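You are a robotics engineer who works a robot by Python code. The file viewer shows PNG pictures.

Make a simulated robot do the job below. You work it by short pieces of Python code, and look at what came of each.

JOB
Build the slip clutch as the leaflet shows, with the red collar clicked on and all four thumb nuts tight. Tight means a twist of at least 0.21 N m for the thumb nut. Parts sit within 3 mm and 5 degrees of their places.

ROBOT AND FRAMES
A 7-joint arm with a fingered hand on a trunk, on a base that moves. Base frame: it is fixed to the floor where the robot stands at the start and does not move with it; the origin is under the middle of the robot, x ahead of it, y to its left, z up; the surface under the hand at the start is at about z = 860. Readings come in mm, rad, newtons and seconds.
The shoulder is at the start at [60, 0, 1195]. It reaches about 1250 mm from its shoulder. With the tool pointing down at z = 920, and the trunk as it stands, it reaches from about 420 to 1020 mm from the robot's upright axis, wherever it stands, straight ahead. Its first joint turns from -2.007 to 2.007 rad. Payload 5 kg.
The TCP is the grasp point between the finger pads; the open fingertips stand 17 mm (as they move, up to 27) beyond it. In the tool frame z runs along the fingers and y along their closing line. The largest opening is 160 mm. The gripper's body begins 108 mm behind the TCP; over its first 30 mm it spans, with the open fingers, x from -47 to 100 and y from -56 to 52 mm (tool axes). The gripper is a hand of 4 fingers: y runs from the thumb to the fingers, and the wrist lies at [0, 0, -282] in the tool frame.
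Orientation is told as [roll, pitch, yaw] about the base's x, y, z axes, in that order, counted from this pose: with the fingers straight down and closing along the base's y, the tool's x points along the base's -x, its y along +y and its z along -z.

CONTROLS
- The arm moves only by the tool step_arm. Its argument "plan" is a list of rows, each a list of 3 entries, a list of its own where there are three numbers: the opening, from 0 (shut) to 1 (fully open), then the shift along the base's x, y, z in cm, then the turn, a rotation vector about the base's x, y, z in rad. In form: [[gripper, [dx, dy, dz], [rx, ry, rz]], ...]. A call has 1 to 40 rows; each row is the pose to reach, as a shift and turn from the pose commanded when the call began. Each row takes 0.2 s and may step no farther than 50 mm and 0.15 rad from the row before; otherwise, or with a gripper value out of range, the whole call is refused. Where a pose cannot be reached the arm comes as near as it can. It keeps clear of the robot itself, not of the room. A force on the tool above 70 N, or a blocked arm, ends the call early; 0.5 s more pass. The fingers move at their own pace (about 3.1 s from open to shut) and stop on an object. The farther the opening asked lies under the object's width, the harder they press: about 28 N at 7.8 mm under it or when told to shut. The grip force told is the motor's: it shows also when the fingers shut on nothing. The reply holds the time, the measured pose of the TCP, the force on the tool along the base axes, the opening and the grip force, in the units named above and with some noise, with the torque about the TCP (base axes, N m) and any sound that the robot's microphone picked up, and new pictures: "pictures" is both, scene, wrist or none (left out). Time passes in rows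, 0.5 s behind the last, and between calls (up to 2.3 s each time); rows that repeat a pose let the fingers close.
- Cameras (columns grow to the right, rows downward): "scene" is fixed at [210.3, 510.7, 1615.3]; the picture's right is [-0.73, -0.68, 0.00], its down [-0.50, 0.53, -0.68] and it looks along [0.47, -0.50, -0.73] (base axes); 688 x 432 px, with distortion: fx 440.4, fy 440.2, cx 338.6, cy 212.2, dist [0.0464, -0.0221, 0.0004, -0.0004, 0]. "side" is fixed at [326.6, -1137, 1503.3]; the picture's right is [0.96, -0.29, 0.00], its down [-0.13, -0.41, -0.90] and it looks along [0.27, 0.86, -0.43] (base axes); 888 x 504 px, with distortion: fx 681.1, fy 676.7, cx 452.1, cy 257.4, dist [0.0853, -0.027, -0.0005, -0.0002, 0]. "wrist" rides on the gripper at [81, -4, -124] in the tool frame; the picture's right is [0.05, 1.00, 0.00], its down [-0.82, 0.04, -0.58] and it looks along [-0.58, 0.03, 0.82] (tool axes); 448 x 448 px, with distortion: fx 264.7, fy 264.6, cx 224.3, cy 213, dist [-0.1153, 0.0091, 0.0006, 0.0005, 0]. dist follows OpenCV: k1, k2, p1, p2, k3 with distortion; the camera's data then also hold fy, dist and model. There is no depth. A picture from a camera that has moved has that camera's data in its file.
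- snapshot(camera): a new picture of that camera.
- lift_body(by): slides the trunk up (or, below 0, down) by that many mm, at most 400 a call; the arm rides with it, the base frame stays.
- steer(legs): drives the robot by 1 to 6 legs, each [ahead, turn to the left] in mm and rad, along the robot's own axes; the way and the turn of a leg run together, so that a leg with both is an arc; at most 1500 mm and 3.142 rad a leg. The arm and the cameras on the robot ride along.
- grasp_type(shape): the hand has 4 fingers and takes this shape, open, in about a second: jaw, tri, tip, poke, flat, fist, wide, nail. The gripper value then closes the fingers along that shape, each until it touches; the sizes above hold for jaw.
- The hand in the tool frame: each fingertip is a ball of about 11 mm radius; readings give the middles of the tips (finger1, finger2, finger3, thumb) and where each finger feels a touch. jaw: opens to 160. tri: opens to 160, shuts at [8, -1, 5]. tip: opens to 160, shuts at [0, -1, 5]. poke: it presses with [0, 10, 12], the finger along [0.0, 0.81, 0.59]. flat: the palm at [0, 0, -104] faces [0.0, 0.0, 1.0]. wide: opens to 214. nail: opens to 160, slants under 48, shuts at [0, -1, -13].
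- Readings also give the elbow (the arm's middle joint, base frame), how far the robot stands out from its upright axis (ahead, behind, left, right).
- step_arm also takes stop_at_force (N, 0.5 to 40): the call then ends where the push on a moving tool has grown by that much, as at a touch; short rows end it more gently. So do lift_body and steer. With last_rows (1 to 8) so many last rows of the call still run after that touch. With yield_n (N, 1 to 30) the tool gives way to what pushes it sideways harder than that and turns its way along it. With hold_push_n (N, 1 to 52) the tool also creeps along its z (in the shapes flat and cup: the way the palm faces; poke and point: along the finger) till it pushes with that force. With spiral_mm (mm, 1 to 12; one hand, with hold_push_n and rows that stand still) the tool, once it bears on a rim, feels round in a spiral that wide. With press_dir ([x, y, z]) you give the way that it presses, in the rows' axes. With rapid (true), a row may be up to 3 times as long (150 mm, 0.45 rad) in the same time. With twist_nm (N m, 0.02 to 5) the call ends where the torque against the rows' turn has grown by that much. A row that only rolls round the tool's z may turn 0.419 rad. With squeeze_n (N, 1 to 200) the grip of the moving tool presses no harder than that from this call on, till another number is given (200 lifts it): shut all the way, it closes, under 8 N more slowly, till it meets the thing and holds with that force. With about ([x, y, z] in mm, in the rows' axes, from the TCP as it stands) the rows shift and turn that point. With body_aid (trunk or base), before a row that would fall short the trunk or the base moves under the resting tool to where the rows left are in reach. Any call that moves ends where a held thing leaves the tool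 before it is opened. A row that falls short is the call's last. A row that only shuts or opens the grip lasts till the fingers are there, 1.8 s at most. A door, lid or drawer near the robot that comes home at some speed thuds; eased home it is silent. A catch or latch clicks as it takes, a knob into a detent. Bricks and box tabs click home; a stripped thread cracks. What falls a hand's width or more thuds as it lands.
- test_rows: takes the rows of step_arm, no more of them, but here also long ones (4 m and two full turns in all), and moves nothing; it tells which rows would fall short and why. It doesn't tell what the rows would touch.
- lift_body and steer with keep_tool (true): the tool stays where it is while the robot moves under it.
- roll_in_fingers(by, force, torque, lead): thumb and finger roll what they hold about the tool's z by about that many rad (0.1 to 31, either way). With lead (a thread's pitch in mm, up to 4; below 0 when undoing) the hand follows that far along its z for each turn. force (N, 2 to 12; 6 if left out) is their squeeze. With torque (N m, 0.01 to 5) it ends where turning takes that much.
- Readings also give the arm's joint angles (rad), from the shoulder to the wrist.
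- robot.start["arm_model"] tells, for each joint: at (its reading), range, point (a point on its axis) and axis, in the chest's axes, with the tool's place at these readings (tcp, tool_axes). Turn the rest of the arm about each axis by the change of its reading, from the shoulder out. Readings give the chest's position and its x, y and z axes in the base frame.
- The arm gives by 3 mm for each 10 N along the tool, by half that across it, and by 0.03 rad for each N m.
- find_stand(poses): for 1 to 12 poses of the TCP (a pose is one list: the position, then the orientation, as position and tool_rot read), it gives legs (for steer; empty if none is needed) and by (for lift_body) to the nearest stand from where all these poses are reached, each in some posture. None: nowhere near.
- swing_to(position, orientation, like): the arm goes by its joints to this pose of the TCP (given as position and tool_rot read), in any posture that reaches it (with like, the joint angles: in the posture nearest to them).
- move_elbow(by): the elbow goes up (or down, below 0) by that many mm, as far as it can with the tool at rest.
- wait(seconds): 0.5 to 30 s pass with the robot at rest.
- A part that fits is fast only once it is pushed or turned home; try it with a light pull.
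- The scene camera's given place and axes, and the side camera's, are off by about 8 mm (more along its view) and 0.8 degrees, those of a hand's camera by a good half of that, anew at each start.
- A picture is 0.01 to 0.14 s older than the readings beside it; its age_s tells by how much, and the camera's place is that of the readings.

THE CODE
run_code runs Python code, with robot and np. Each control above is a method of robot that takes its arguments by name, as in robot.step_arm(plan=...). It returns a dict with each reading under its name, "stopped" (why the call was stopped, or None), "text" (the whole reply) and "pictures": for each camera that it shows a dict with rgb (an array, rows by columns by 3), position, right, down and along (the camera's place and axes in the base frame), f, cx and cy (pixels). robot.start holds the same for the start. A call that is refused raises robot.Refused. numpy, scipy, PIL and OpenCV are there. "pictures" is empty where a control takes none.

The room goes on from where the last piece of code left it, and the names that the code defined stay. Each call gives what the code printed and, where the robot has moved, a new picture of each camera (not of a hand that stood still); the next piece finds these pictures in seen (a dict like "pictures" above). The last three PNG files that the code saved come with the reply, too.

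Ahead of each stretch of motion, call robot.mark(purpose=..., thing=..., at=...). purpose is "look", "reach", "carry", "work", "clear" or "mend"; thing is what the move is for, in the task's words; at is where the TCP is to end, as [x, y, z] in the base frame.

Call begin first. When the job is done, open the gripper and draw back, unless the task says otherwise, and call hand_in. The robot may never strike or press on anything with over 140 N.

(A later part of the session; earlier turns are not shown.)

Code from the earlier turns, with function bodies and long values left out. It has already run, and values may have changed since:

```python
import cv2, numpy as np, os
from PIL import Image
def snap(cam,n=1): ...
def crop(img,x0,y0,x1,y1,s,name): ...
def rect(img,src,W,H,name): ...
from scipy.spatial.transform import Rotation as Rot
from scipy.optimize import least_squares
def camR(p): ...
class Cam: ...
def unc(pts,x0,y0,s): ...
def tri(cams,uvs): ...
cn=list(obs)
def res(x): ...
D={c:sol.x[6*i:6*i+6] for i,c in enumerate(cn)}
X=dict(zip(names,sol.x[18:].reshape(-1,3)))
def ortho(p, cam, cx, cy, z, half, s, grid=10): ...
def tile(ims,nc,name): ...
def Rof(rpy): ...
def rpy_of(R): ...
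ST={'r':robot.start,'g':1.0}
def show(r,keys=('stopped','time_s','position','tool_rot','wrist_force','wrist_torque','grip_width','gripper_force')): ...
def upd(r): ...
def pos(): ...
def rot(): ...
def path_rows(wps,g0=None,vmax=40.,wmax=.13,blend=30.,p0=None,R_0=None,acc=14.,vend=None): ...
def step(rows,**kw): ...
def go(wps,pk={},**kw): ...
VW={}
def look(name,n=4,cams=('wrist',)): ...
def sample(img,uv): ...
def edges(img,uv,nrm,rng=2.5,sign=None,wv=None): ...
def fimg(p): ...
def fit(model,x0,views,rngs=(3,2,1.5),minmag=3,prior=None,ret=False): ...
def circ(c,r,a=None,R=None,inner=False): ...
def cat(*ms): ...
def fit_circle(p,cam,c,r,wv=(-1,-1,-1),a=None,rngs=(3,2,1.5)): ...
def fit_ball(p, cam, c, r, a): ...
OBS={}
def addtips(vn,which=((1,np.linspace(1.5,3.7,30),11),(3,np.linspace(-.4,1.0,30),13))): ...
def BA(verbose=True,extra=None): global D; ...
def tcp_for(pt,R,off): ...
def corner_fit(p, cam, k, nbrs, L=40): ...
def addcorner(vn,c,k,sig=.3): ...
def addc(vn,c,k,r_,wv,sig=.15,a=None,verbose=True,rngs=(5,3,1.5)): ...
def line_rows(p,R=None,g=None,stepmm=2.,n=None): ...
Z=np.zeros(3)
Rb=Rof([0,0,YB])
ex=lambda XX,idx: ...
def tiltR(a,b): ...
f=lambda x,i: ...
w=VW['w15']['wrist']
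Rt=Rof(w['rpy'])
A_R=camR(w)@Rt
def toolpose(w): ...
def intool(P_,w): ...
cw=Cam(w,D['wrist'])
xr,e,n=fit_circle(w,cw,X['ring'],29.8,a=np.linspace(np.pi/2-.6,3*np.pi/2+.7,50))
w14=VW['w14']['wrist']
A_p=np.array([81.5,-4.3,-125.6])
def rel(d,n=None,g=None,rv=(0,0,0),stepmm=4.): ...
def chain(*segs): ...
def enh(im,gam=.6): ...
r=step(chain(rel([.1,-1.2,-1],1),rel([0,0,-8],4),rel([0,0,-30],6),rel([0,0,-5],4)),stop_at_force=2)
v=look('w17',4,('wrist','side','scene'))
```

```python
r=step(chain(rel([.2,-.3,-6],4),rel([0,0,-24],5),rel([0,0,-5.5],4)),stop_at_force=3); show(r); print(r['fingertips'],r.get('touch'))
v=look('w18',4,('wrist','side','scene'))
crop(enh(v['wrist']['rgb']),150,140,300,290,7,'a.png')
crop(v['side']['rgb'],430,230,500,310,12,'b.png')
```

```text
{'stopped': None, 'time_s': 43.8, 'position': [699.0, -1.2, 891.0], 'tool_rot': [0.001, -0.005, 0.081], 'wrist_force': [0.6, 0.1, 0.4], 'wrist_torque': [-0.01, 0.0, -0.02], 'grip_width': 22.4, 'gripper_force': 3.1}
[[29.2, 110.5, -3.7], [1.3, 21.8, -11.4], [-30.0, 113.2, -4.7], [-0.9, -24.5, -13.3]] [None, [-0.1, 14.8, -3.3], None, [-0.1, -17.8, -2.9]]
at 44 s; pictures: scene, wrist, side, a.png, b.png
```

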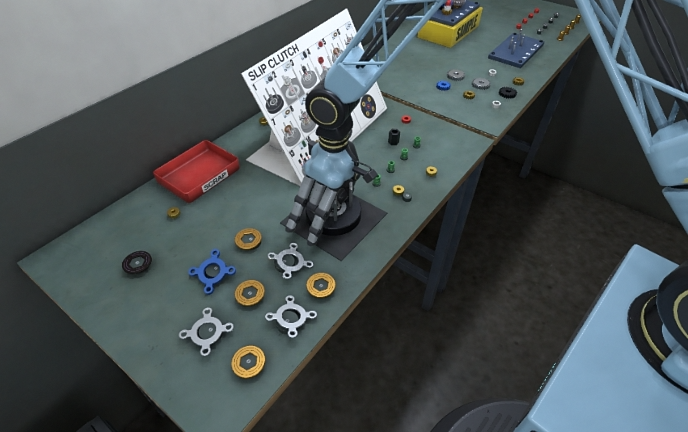

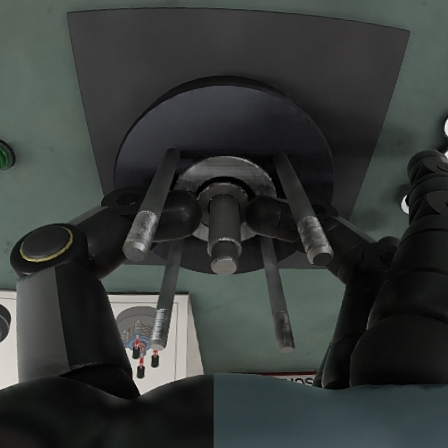

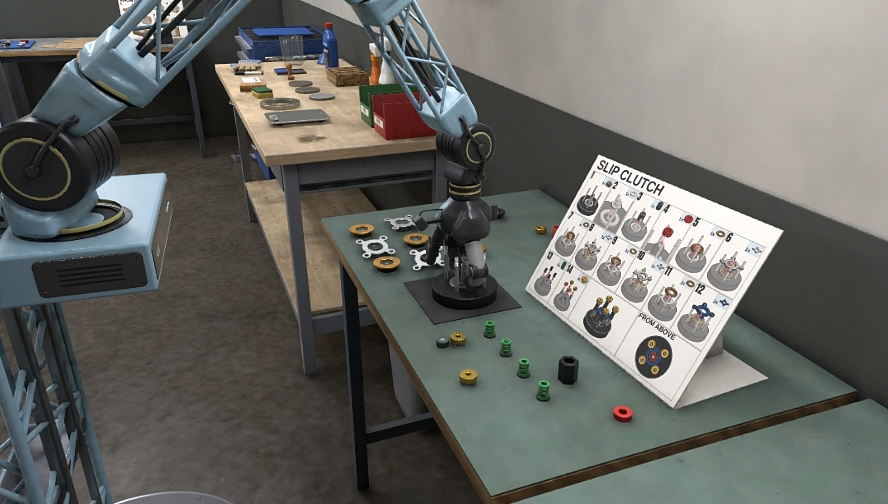

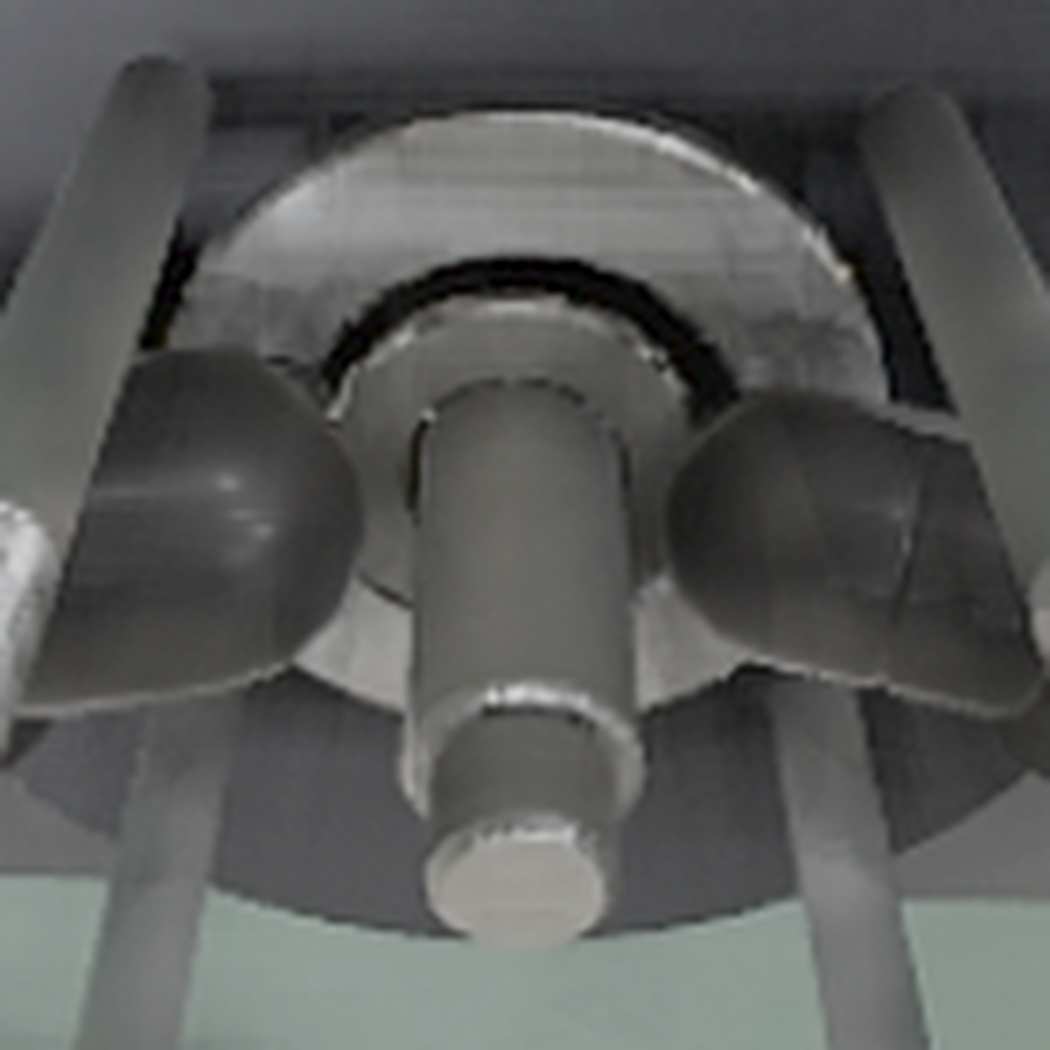

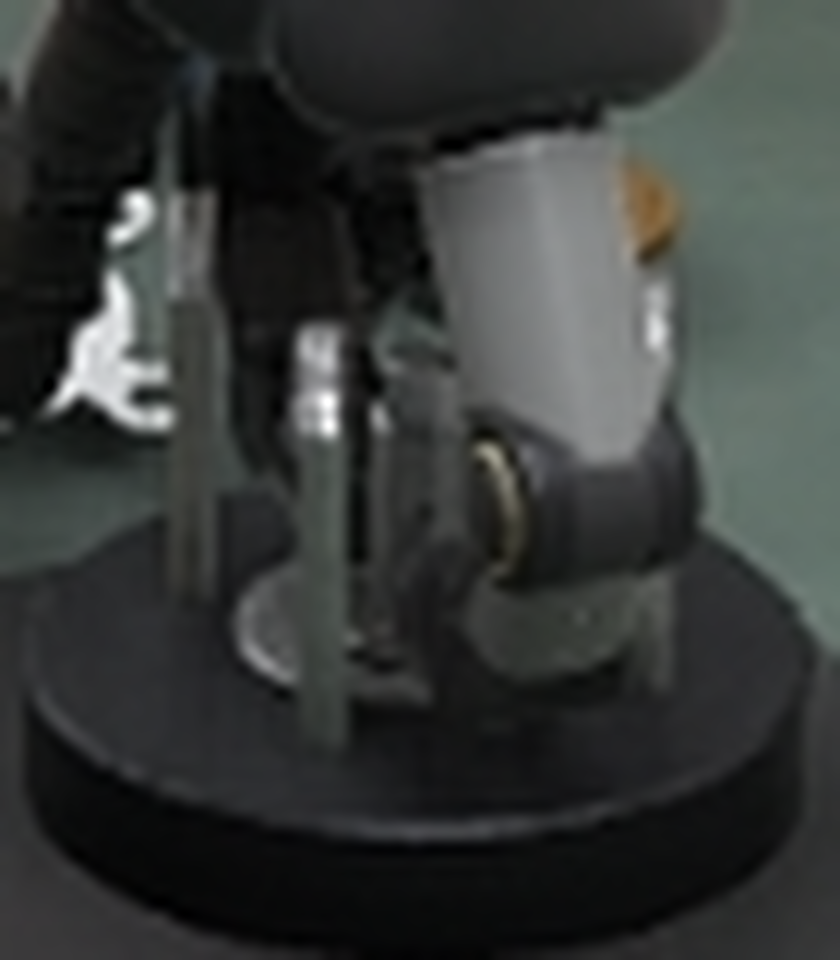

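```python
robot.mark(purpose='clear',thing='washer',at=[699,-1,975])
g=40/160
r=step([[34/160,Z,Z],[g,[0,0,.2],Z],[g,[0,0,1.2],Z],[g,[0,0,3.2],Z],[g,[0,0,5.5],Z],[g,[0,0,7.3],Z],[g,[0,0,8.2],Z]]); show(r)
v=look('w19',4,('wrist','side','scene'))
crop(enh(v['wrist']['rgb']),150,60,300,210,7,'a.png')
crop(v['side']['rgb'],430,230,500,310,12,'b.png')
```

```text
{'stopped': None, 'time_s': 46.4, 'position': [697.6, -1.1, 971.3], 'tool_rot': [0.001, -0.005, 0.081], 'wrist_force': [-0.4, 0.2, -0.1], 'wrist_torque': [0.0, -0.01, 0.0], 'grip_width': 39.9, 'gripper_force': 0.0}
at 46 s; pictures: scene, wrist, side, a.png, b.png
```

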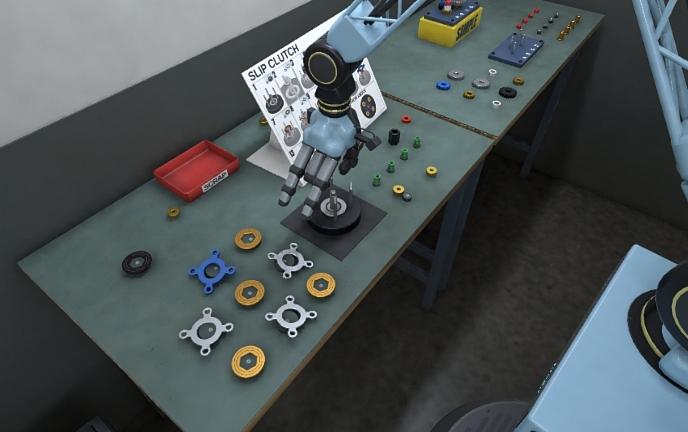

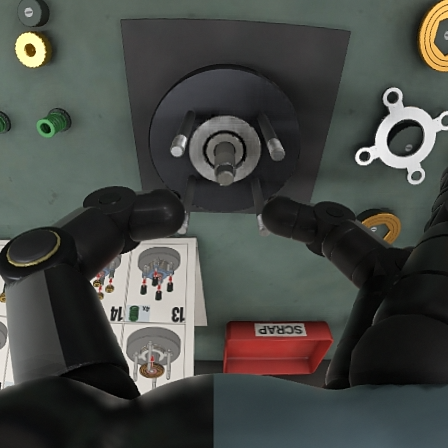

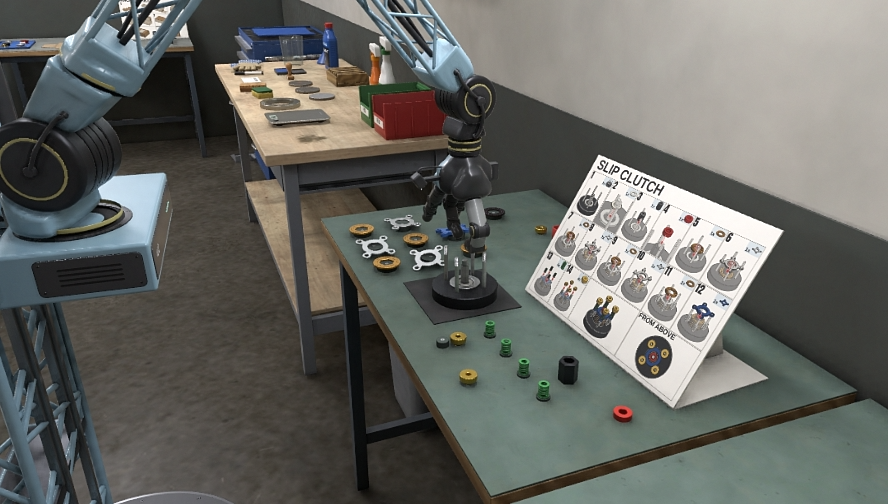

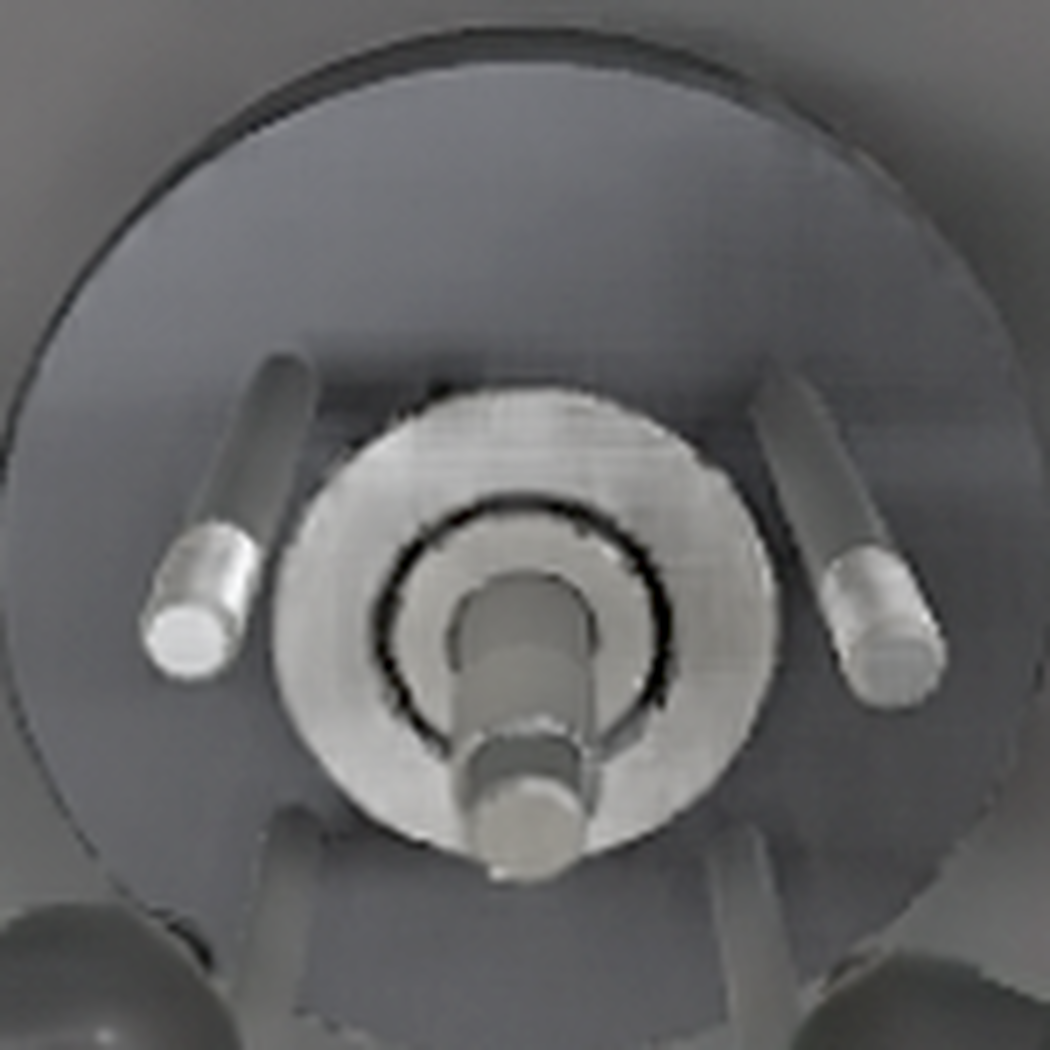

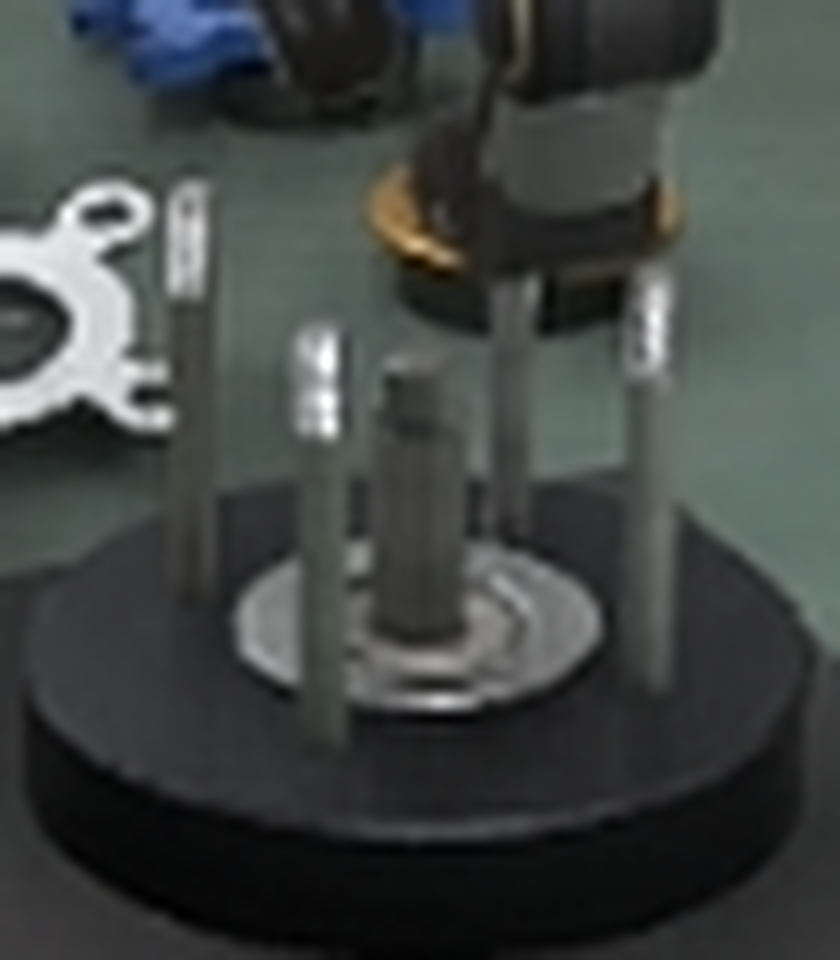

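```python
Rh=Rof([0,0,-.35])
robot.mark(purpose='reach',thing='hex hub',at=[772,-318,877])
tg=tcp_for([771.7,-320.9,925],Rh,[0,-3,0])
r=go([([745,-205,982],Rof([0,0,-.2]),44/160),(tg,Rh,44/160)],pk=dict(blend=50))
r=upd(robot.wait(seconds=0.5)); show(r); print(tg,r['fingertips'],r.get('touch'))
v=look('w20',5,('wrist','side','scene'))
crop(enh(v['wrist']['rgb'],.7),0,0,448,448,2.5,'a.png')
w=v['wrist'];cw=Cam(w,D['wrist']); print(toolpose(w)[0])
Image.fromarray(enh(ortho(w,cw,*X['hub'],25,16,5))).save('b.png')
```

```text
{'stopped': None, 'time_s': 49.7, 'position': [772.4, -318.9, 925.5], 'tool_rot': [0.0, 0.002, -0.346], 'wrist_force': [0.2, 0.0, 0.4], 'wrist_torque': [0.03, -0.02, -0.04], 'grip_width': 42.3, 'gripper_force': 0.0}
[ 772.73 -318.08  925.  ] [[30.2, 125.4, -14.9], [-0.3, 31.8, -11.8], [-29.7, 124.3, -14.2], [-0.4, -34.8, -14.4]] None
[ 773.34 -317.28  924.45]
at 50 s; pictures: scene, wrist, side, a.png, b.png
```

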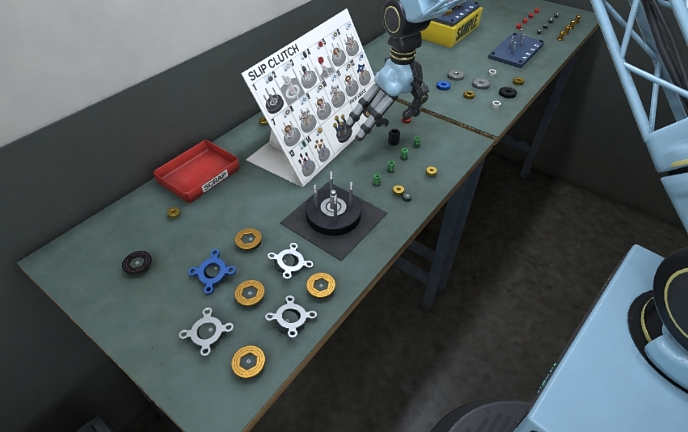

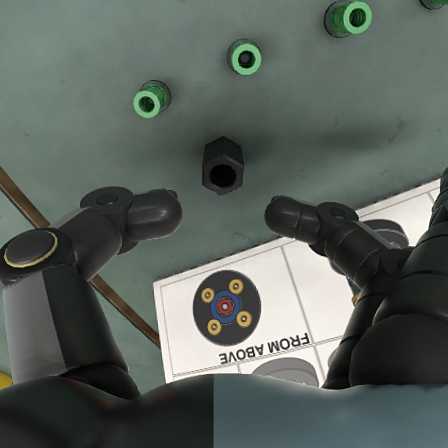

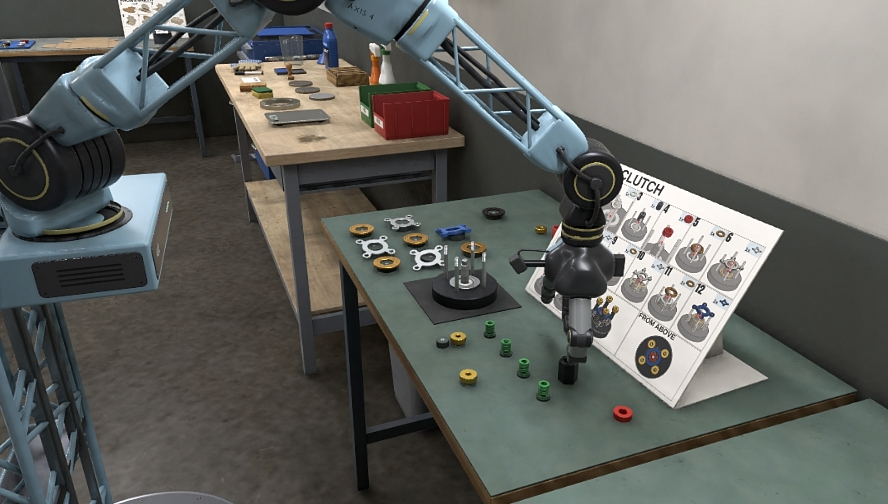

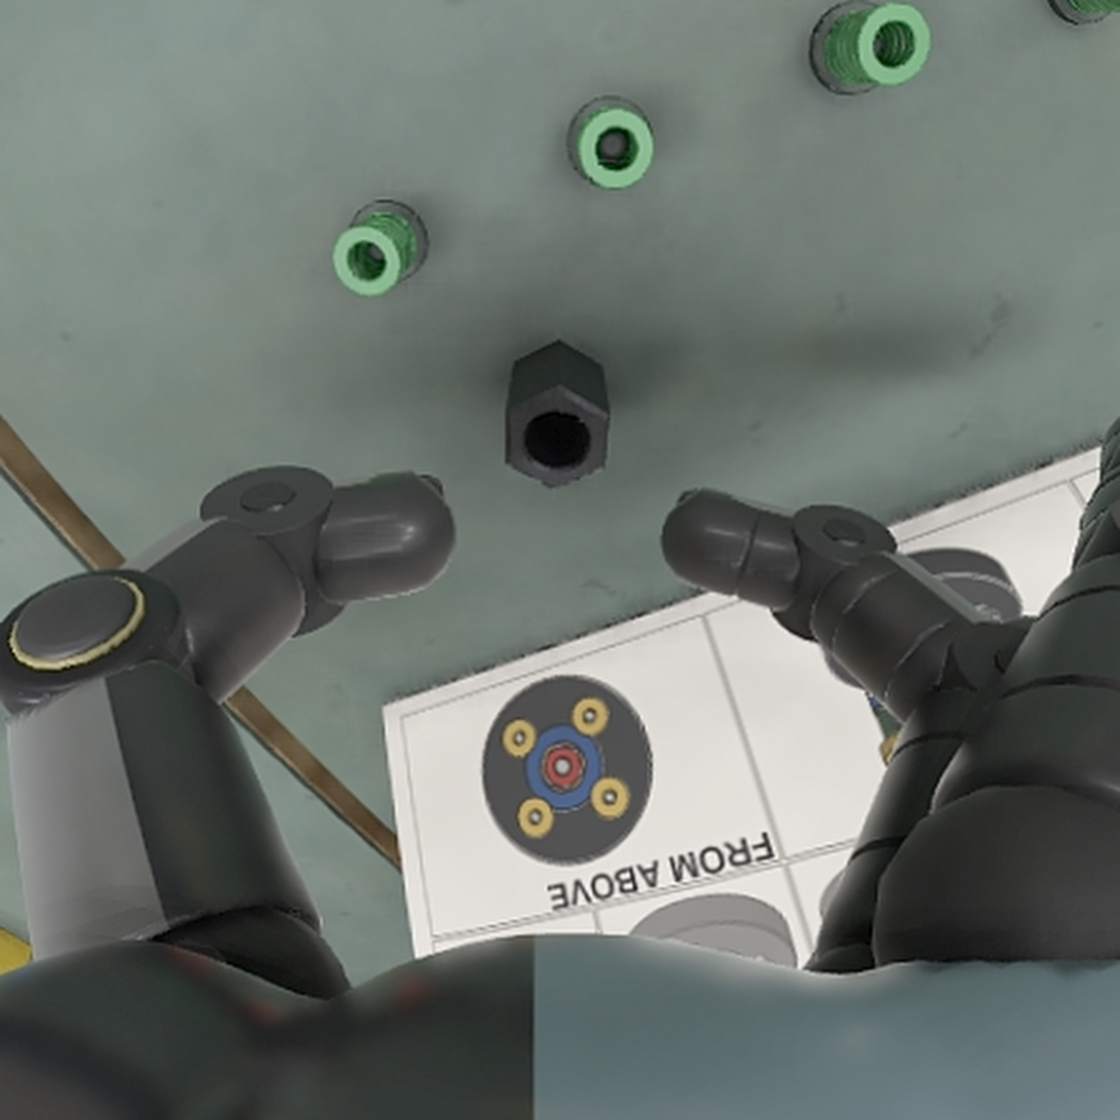

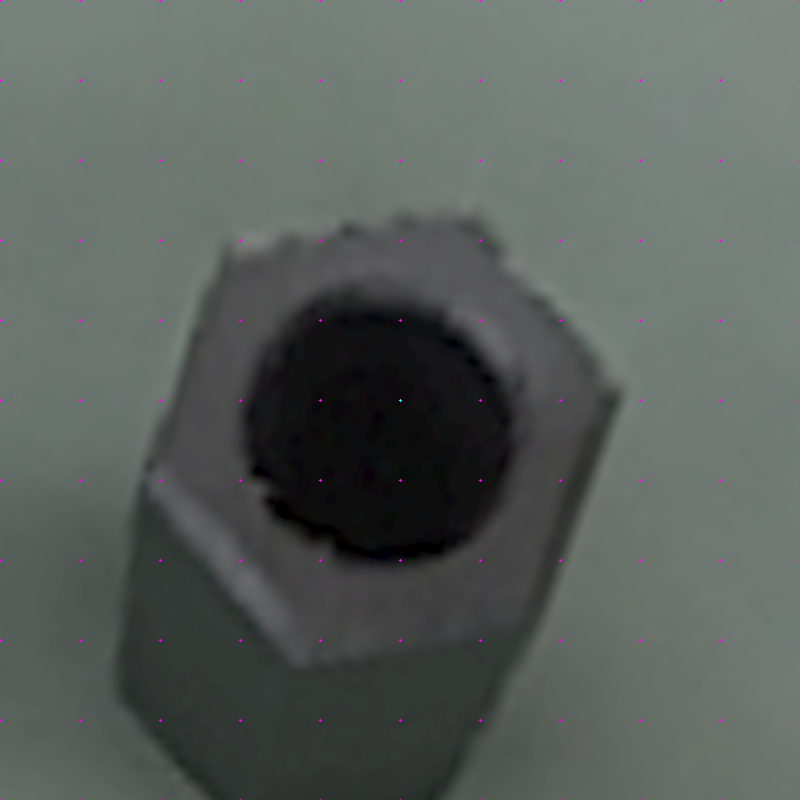

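```python
for k in ('g2','g3','g4'): addc('w20','wrist',k,7.8,(-1,-2,-1),.25)
def hexm(c,af,ang,R=None,inner=False,m=7,sides=range(6),span=.36):
    P_=[];T_=[];O_=[]
    for s in sides:
        a=ang+np.pi/6+s*np.pi/3; n=np.array([np.cos(a),np.sin(a),0]); t=np.array([-n[1],n[0],0])
        for u in np.linspace(-span,span,m): P_.append(n*af/2+t*u*af/np.sqrt(3)); T_.append(t); O_.append(-n if inner else n)
    P_,T_,O_=map(np.array,(P_,T_,O_))
    if R is not None: P_,T_,O_=P_@R.T,T_@R.T,O_@R.T
    return P_+np.asarray(c),T_,O_
f=lambda x,i:(*circ([x[0],x[1],X['hub'][2]],x[2]),(1,1,1))
x,e,n=fit(f,[770,-319.7,8.3],[(fimg(w),cw)],minmag=1); print(x,e,n)
OBS[('w20','wrist')]['hub']=(cw.proj([x[0]+.3,x[1],X['hub'][2]]),.4)
OBS[('w20','wrist')]['L3']=(unc(dict(a=(382,706)),0,0,2.5)['a'],.7)
OBS[('w15','wrist')].pop('m1')
OBS[('w19','wrist')]={k:(v_,.3) for k,v_ in unc(dict(sD=(186,641),sA=(895,671),post=(526,830)),150,60,7).items()}
addc('w19','wrist','ring',29.9,(-1,-1,-1),.2,a=np.linspace(np.pi/2-1,3*np.pi/2+1.1,50))
for k in ('m1','m2'): addcorner('w19','wrist',k)
addc('w19','wrist','g1',7.8,(-1,-2,-1),.25)
import inspect,re
src_BA=None
def BA(verbose=True,extra=None,sp=.5,sr=.0015):
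    global D,PV
    cnt={}
    for key,o in OBS.items():
        for k in o: cnt[k]=cnt.get(k,0)+1
    nm=[k for k in cnt if cnt[k]>=2]; idx={k:i for i,k in enumerate(nm)}
    wv=[key for key in OBS if key[1]=='wrist']; nw=len(wv)
    for k in nm:
        if k not in X: X[k]=tri([Cam(VW[a][b],D[b]) for (a,b) in OBS if k in OBS[(a,b)]],[OBS[key][k][0] for key in OBS if k in OBS[key]])
    pre={key:([idx[k] for k in o if k in idx],np.array([o[k][0] for k in o if k in idx]),np.array([o[k][1] for k in o if k in idx])) for key,o in OBS.items()}
    def mk(x,key):
        d=x[6*cn.index(key[1]):][:6].copy()
        if key in wv: d=d+x[18+6*wv.index(key):][:6]
        return Cam(VW[key[0]][key[1]],d)
    def rs(x):
        r=[]; XX=x[18+6*nw:].reshape(-1,3)
        for i,c in enumerate(cn):
            d=x[6*i:6*i+6]; sc=.55 if c=='wrist' else 1
            r+=[d[:3]/(5*sc),d[3:]/(.008*sc)]
        for i in range(nw):
            d=x[18+6*i:][:6]; r+=[d[:3]/sp,d[3:]/sr]
        for key,(ii,uv,sg) in pre.items():
            if len(ii): r.append(((mk(x,key).proj(XX[ii])-uv)/sg[:,None]).ravel())
        for grp,s in ((('m0','m1','m2','m3'),.3),(('d1','d2','d3','d4','dk'),.3),(('g1','g2','g3','g4'),.3),(('sA','sB','sC','sD'),.3)):
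            z=np.array([XX[idx[k],2] for k in grp]); r.append((z-z.mean())/s)
        r.append((XX[idx['post'],:2]-XX[idx['ring'],:2])/.15)
        r.append((np.mean([XX[idx[k],:2] for k in ('sA','sB','sC','sD')],0)-XX[idx['ring'],:2])/.15)
        if extra: r.append(extra(XX,idx))
        return np.concatenate(r)
    x0=np.r_[np.concatenate([D[c] for c in cn]),np.zeros(6*nw),np.concatenate([X[k] for k in nm])]
    s=least_squares(rs,x0,loss='soft_l1',x_scale='jac',max_nfev=40)
    D={c:s.x[6*i:6*i+6] for i,c in enumerate(cn)}
    cov=np.linalg.inv(s.jac.T@s.jac); sd=np.sqrt(np.diag(cov))
    for i,c in enumerate(cn): print(c,D[c][:3],np.degrees(D[c][3:]),'sd',sd[6*i:6*i+3],np.degrees(sd[6*i+3:6*i+6]))
    for k in nm: X[k]=s.x[18+6*nw:].reshape(-1,3)[idx[k]]
    for i,key in enumerate(wv): print(key[0],s.x[18+6*i:][:3],1000*s.x[18+6*i+3:][:3])
    if verbose:
        for k in sorted(nm): print(k,X[k],max(np.abs(mk(s.x,key).proj(X[k])-OBS[key][k][0]).max() for key in OBS if k in OBS[key]).round(1))
    print('cost',s.cost,len(s.fun))
BA(extra=ex)
def ray_tool(w,uv,zt):
    cw=Cam(w,D['wrist']); p_,R_=toolpose(w); o=R_.T@(cw.C-p_); d=R_.T@cw.ray(np.array(uv,float)); return o+d*(zt-o[2])/d[2]
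w=VW['w20']['wrist']
print(ray_tool(w,[223.0,212],-13))
cw=Cam(w,D['wrist']); p_,R_=toolpose(w)
for i,a,r_ in ((1,np.linspace(1.5,3.7,30),11),(3,np.linspace(-.5,1.0,30),13)):
    tip=p_+R_@np.array(w['tips'][i]); d=tip-cw.C; d/=np.linalg.norm(d); e1=cw.R[0]-d*(d@cw.R[0]); e1/=np.linalg.norm(e1); e2=np.cross(d,e1); R=np.c_[e1,e2,d]
    f=lambda x,i:(*circ(tip+x[0]*e1+x[1]*e2,x[2],a,R),(1,1,1))
    x,e,n=fit(f,[0,0,r_],[(fimg(w),cw)],(6,4,2),minmag=1.5); uv=cw.proj(tip+x[0]*e1+x[1]*e2); print(i,x,e,w['tips'][i],ray_tool(w,uv,w['tips'][i][2]))
print(intool(X['hub'],w))
```

```text
w20 wrist g2 [ 702.93 -222.47    8.18] 0.13 42
w20 wrist g3 [ 708.8  -286.96    8.19] 0.09 48
w20 wrist g4 [ 714.64 -351.4     8.17] 0.07 48
[ 769.68 -319.56    8.56] 0.27215994573580227 46
w19 wrist ring [701.8  -2.4  29.8] 0.14 50
w19 wrist m1 [350.75  30.77] [597.43  84.5   -0.01  37.7 ] 0.14 50
w19 wrist m2 [119.88  18.77] [613.56 -95.35  -0.     0.  ] 0.19 50
w19 wrist g1 [ 699.34 -157.67    8.14] 0.12 48
side [5.21 2.13 6.04] [-0.26  0.15  0.26] sd [3.3  2.68 2.9 ] [0.11 0.15 0.13]
scene [ 2.16 -0.45 -0.93] [-0.55 -0.02 -0.07] sd [2.65 2.51 2.13] [0.14 0.13 0.14]
wrist [-1.53  1.19 -1.8 ] [ 0.16  0.08 -0.15] sd [1.08 1.24 0.92] [0.13 0.12 0.12]
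w0 [0.12 0.23 0.04] [ 1.71 -0.68 -0.53]
w1 [0.06 0.31 0.03] [ 0.07  0.21 -0.72]
w2 [-1.11 -0.33  0.78] [-0.17  0.7  -0.48]
w3 [ 0.71  0.42 -0.14] [ 0.19 -0.58  1.01]
w15 [ 0.01 -0.34  0.1 ] [-2.43  0.27 -0.71]
w20 [-0.03  0.28 -0.1 ] [0.61 0.08 0.15]
w19 [-0.16 -1.02 -0.68] [-0.24  0.13  1.33]
L2 [1035.61 -413.01 1124.86] 0.1
L3 [ 888.7  -436.78  864.44] 0.5
L4 [824.08 -19.29 863.38] 0.1
collar [ 808.69 -426.74  869.97] 0.0
d1 [783.17 184.81 875.15] 0.0
d2 [671.04 271.49 875.17] 0.3
d3 [580.35 163.11 875.18] 0.2
d4 [561.63 363.06 875.2 ] 0.2
dk [901.39 381.77 875.11] 0.3
g1 [ 698.94 -157.87  885.89] 0.4
g2 [ 704.39 -222.19  885.89] 0.3
g3 [ 710.16 -286.87  885.92] 0.1
g4 [ 715.91 -351.56  885.94] 0.1
hub [ 771.85 -319.83  897.3 ] 0.4
m0 [777.43 100.01 861.52] 0.2
m1 [597.02  84.53 861.51] 0.4
m2 [613.14 -95.41 861.43] 0.3
m3 [792.75 -80.61 861.44] 0.4
n1 [ 637.57 -166.95  874.34] 0.0
n2 [ 619.28 -279.44  874.22] 0.3
n3 [973.72 249.55 873.31] 0.2
p1 [670.61 162.36 874.26] 0.3
p2 [572.67 251.52 874.51] 0.1
p3 [663.8  378.13 874.83] 0.3
pb [766.44 291.55 878.64] 0.9
post [701.67  -2.41 938.7 ] 0.7
rest [ 609.55 -165.95  871.86] 0.2
ring [701.69  -2.45 891.87] 0.3
sA [670.96  23.35 961.58] 0.8
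sB [727.7   28.09 961.47] 0.6
sC [732.13 -28.39 961.57] 0.3
sD [676.08 -33.03 961.54] 0.3
washer [582.3   22.88 862.77] 0.1
cost 35.02363340061524 328
[  0.49  -2.46 -13.  ]
1 [-0.22  0.35 11.56] 0.3303225928824515 [-0.3, 31.8, -11.8] [ -0.74  31.65 -11.8 ]
3 [-1.66  0.07 12.05] 0.12371993717088095 [-0.4, -34.8, -14.4] [ -0.58 -36.52 -14.4 ]
[ 0.44 -2.92 27.15]
at 50 s; pictures: none, as the robot has not moved
```

```python
def to_target(w,Pw,off,Rnew=None):
    """shift and turn that bring the tool point off to Pw, judged from picture w"""
    p_,R_=toolpose(w); Rn=R_ if Rnew is None else Rnew
    return np.array(Pw)-Rn@np.array(off,float)-p_, Rot.from_matrix(Rn@R_.T).as_rotvec()
def ease(d,rv=Z,g=None,n=None,vmax=22.,acc=8.):
    d=np.array(d,float); T=np.linalg.norm(d); g=ST['g'] if g is None else g
    n=1
    while True:
        v=np.array([min(vmax,acc*(i+1),acc*(n-i)) for i in range(n)])
        if v.sum()>=T: break
        n+=1
    s=np.cumsum(v)/v.sum()
    return [[g,d*t/10,np.array(rv,float)*t] for t in s]
d,rv=to_target(w,X['hub'],[-.5,-2.4,-22],Rof([0,0,-.352])); print(d,rv)
rows=ease(d,rv); rows+=[rows[-1]]; rows+=[[0,rows[-1][1],rows[-1][2]]]*2
r=step(rows,squeeze_n=10); show(r); print(r['fingertips'],r.get('touch'))
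v=look('w21',3,('wrist','side'))
crop(enh(v['wrist']['rgb']),150,130,300,280,7,'a.png')
crop(v['side']['rgb'],520,280,640,400,8,'b.png')
```

```text
[ -1.13  -0.12 -49.15] [-0. -0. -0.]
{'stopped': None, 'time_s': 52.8, 'position': [773.2, -318.7, 875.4], 'tool_rot': [0.0, 0.002, -0.346], 'wrist_force': [-0.1, 0.7, 0.4], 'wrist_torque': [-0.05, -0.01, 0.0], 'grip_width': 21.6, 'gripper_force': 10.0}
[[30.1, 108.4, -2.5], [-0.1, 20.5, -12.4], [-30.7, 107.8, -1.8], [0.2, -26.1, -13.9]] [None, [0.0, 11.7, -11.8], None, [-0.1, -14.9, -13.9]]
at 53 s; pictures: scene, wrist, side, a.png, b.png
```

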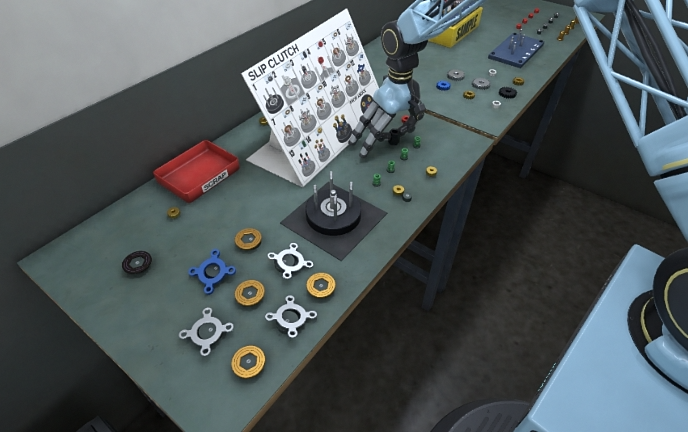

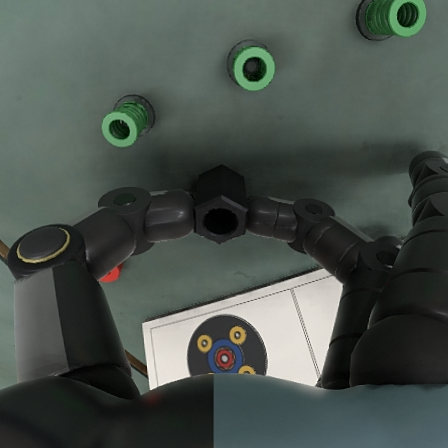

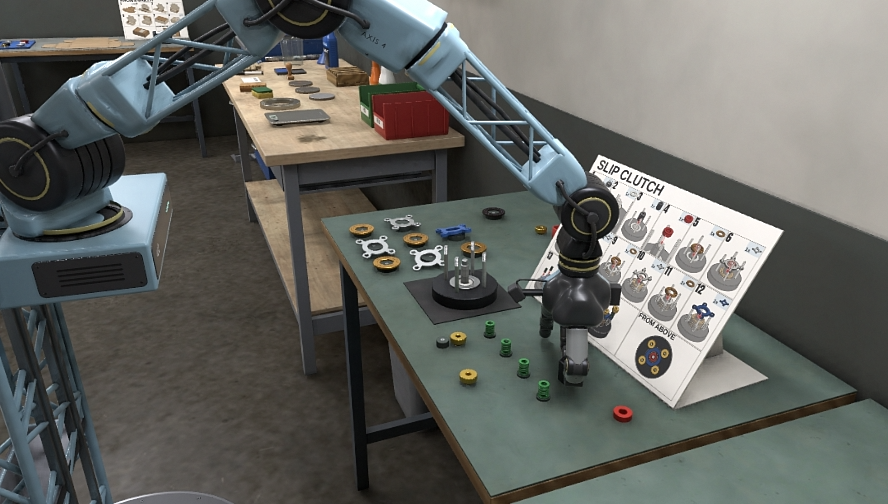

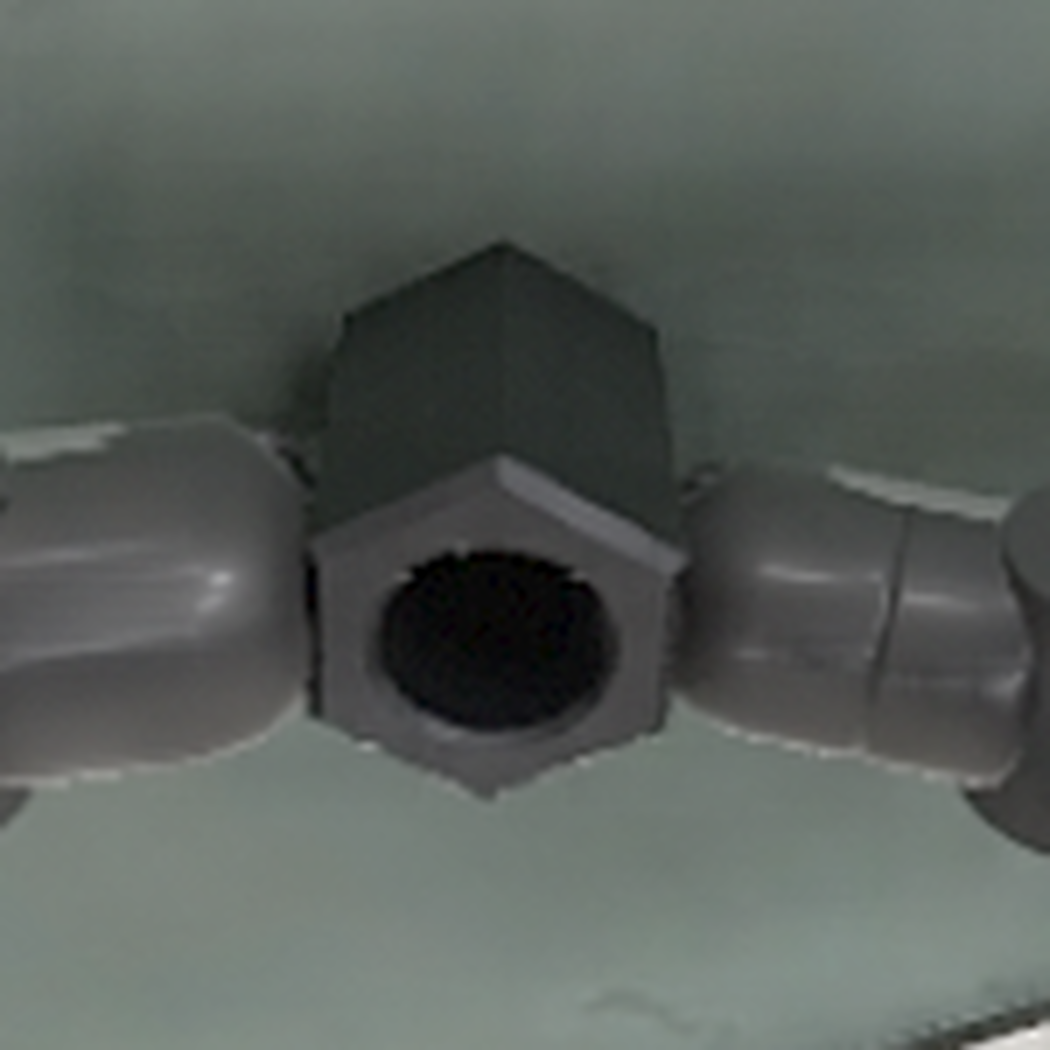

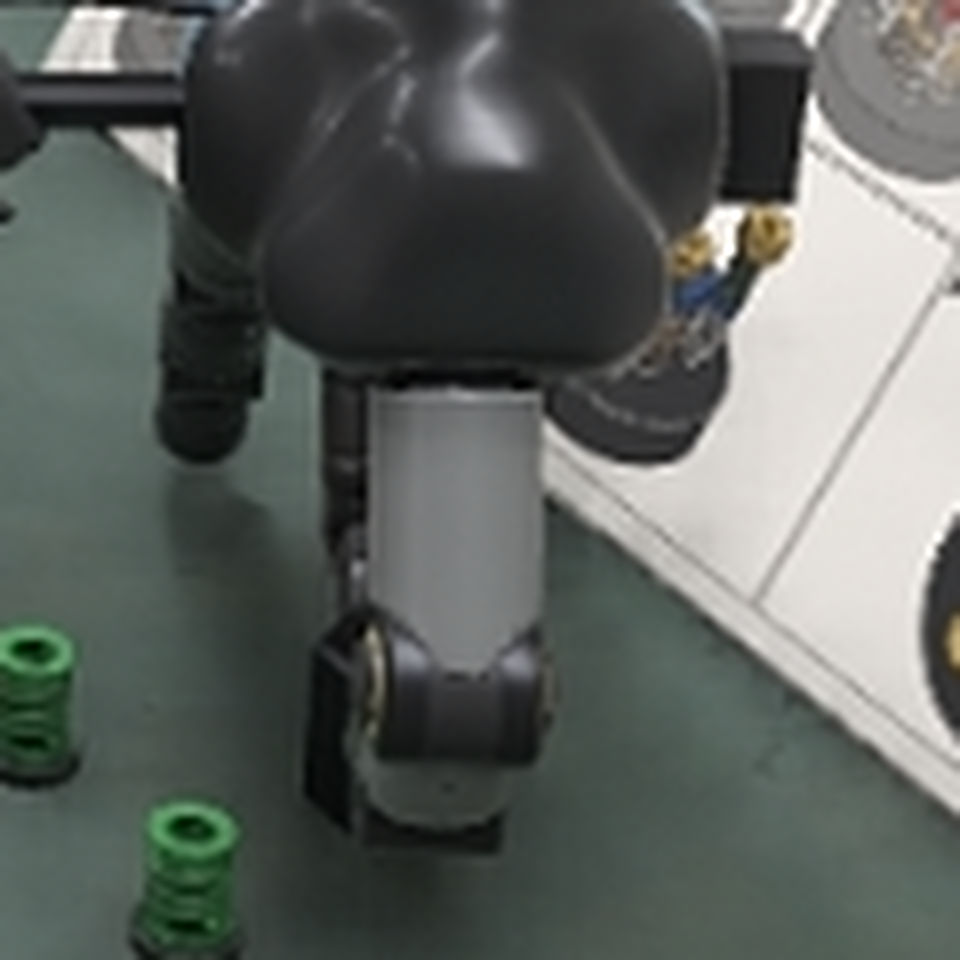

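```python
def fit_hub(w,ctool,ang=0.,af=26.,tilt=False,H=37.3):
    p_,R_=toolpose(w); cw=Cam(w,D['wrist']); c0=p_+R_@np.array(ctool); yaw=rpy_of(R_)[2]
    def f(x,i):
        R=Rot.from_rotvec(R_[:,1]*x[4]+R_[:,0]*x[5]).as_matrix()
        c=np.array([x[0],x[1],c0[2]+x[6]])
        top=hexm(c,x[3],yaw+x[2],R,sides=[0,5],m=9)
        sides=hexm(c-R[:,2]*1,x[3]+1.2,yaw+x[2],R,sides=[1,4],m=3)
        bot=hexm(c-R[:,2]*(H-1),x[3]+1.2,yaw+x[2],R,sides=[2,3],m=9)
        hole=circ(c,8.9,np.linspace(1.7,4.6,14)+yaw,R)
        return (*cat(top,bot,hole),None)
    return f,c0,cw
w=VW['w21']['wrist']; p_,R_=toolpose(w); print(p_,intool(X['hub'],w))
hubtop_px=unc(dict(a=(497,640)),150,130,7)['a']; print(ray_tool(w,hubtop_px,intool(X['hub'],w)[2]))
print('bottom vertex',ray_tool(w,unc(dict(a=(505,241)),150,130,7)['a'],intool([772,-320,861],w)[2]))
HUB=ray_tool(w,hubtop_px,intool(X['hub'],w)[2])
robot.mark(purpose='carry',thing='hex hub',at=[701,0,907])
tg=np.array([X['ring'][0],X['ring'][1],0])-Rb@np.array([HUB[0],HUB[1],0]); tg[2]=962
p=pos()
r=go([([p[0]-4,p[1]+4,935],Rh,0),([735,-190,992],Rof([0,0,-.15]),0),([tg[0],tg[1],992],Rb,0),(tg,Rb,0)],pk=dict(vmax=34,acc=11,blend=30))
r=upd(robot.wait(seconds=0.5)); show(r); print(tg,r['fingertips'],r.get('touch'))
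v=look('w22',5,('wrist','side','scene'))
crop(enh(v['wrist']['rgb']),150,110,300,260,7,'a.png')
crop(v['side']['rgb'],430,210,510,300,11,'b.png')
crop(v['scene']['rgb'],295,150,375,230,11,'c.png')
```

```text
[ 772.29 -316.53  875.79] [ -0.69  -3.26 -21.51]
[  0.89  -3.67 -21.51]
bottom vertex [15.27 -4.02 14.79]
{'stopped': None, 'time_s': 57.0, 'position': [701.1, 3.7, 962.1], 'tool_rot': [-0.001, -0.008, 0.077], 'wrist_force': [0.4, 0.7, -0.7], 'wrist_torque': [-0.02, -0.01, -0.03], 'grip_width': 21.5, 'gripper_force': 10.0}
[702.27   1.29 962.  ] [[30.6, 95.3, 3.8], [-0.1, 20.5, -12.4], [-29.2, 94.6, 4.0], [0.2, -26.1, -13.9]] [None, [0.0, 12.0, -12.1], None, [0.2, -14.6, -14.4]]
at 57 s; pictures: scene, wrist, side, a.png, b.png, c.png
```

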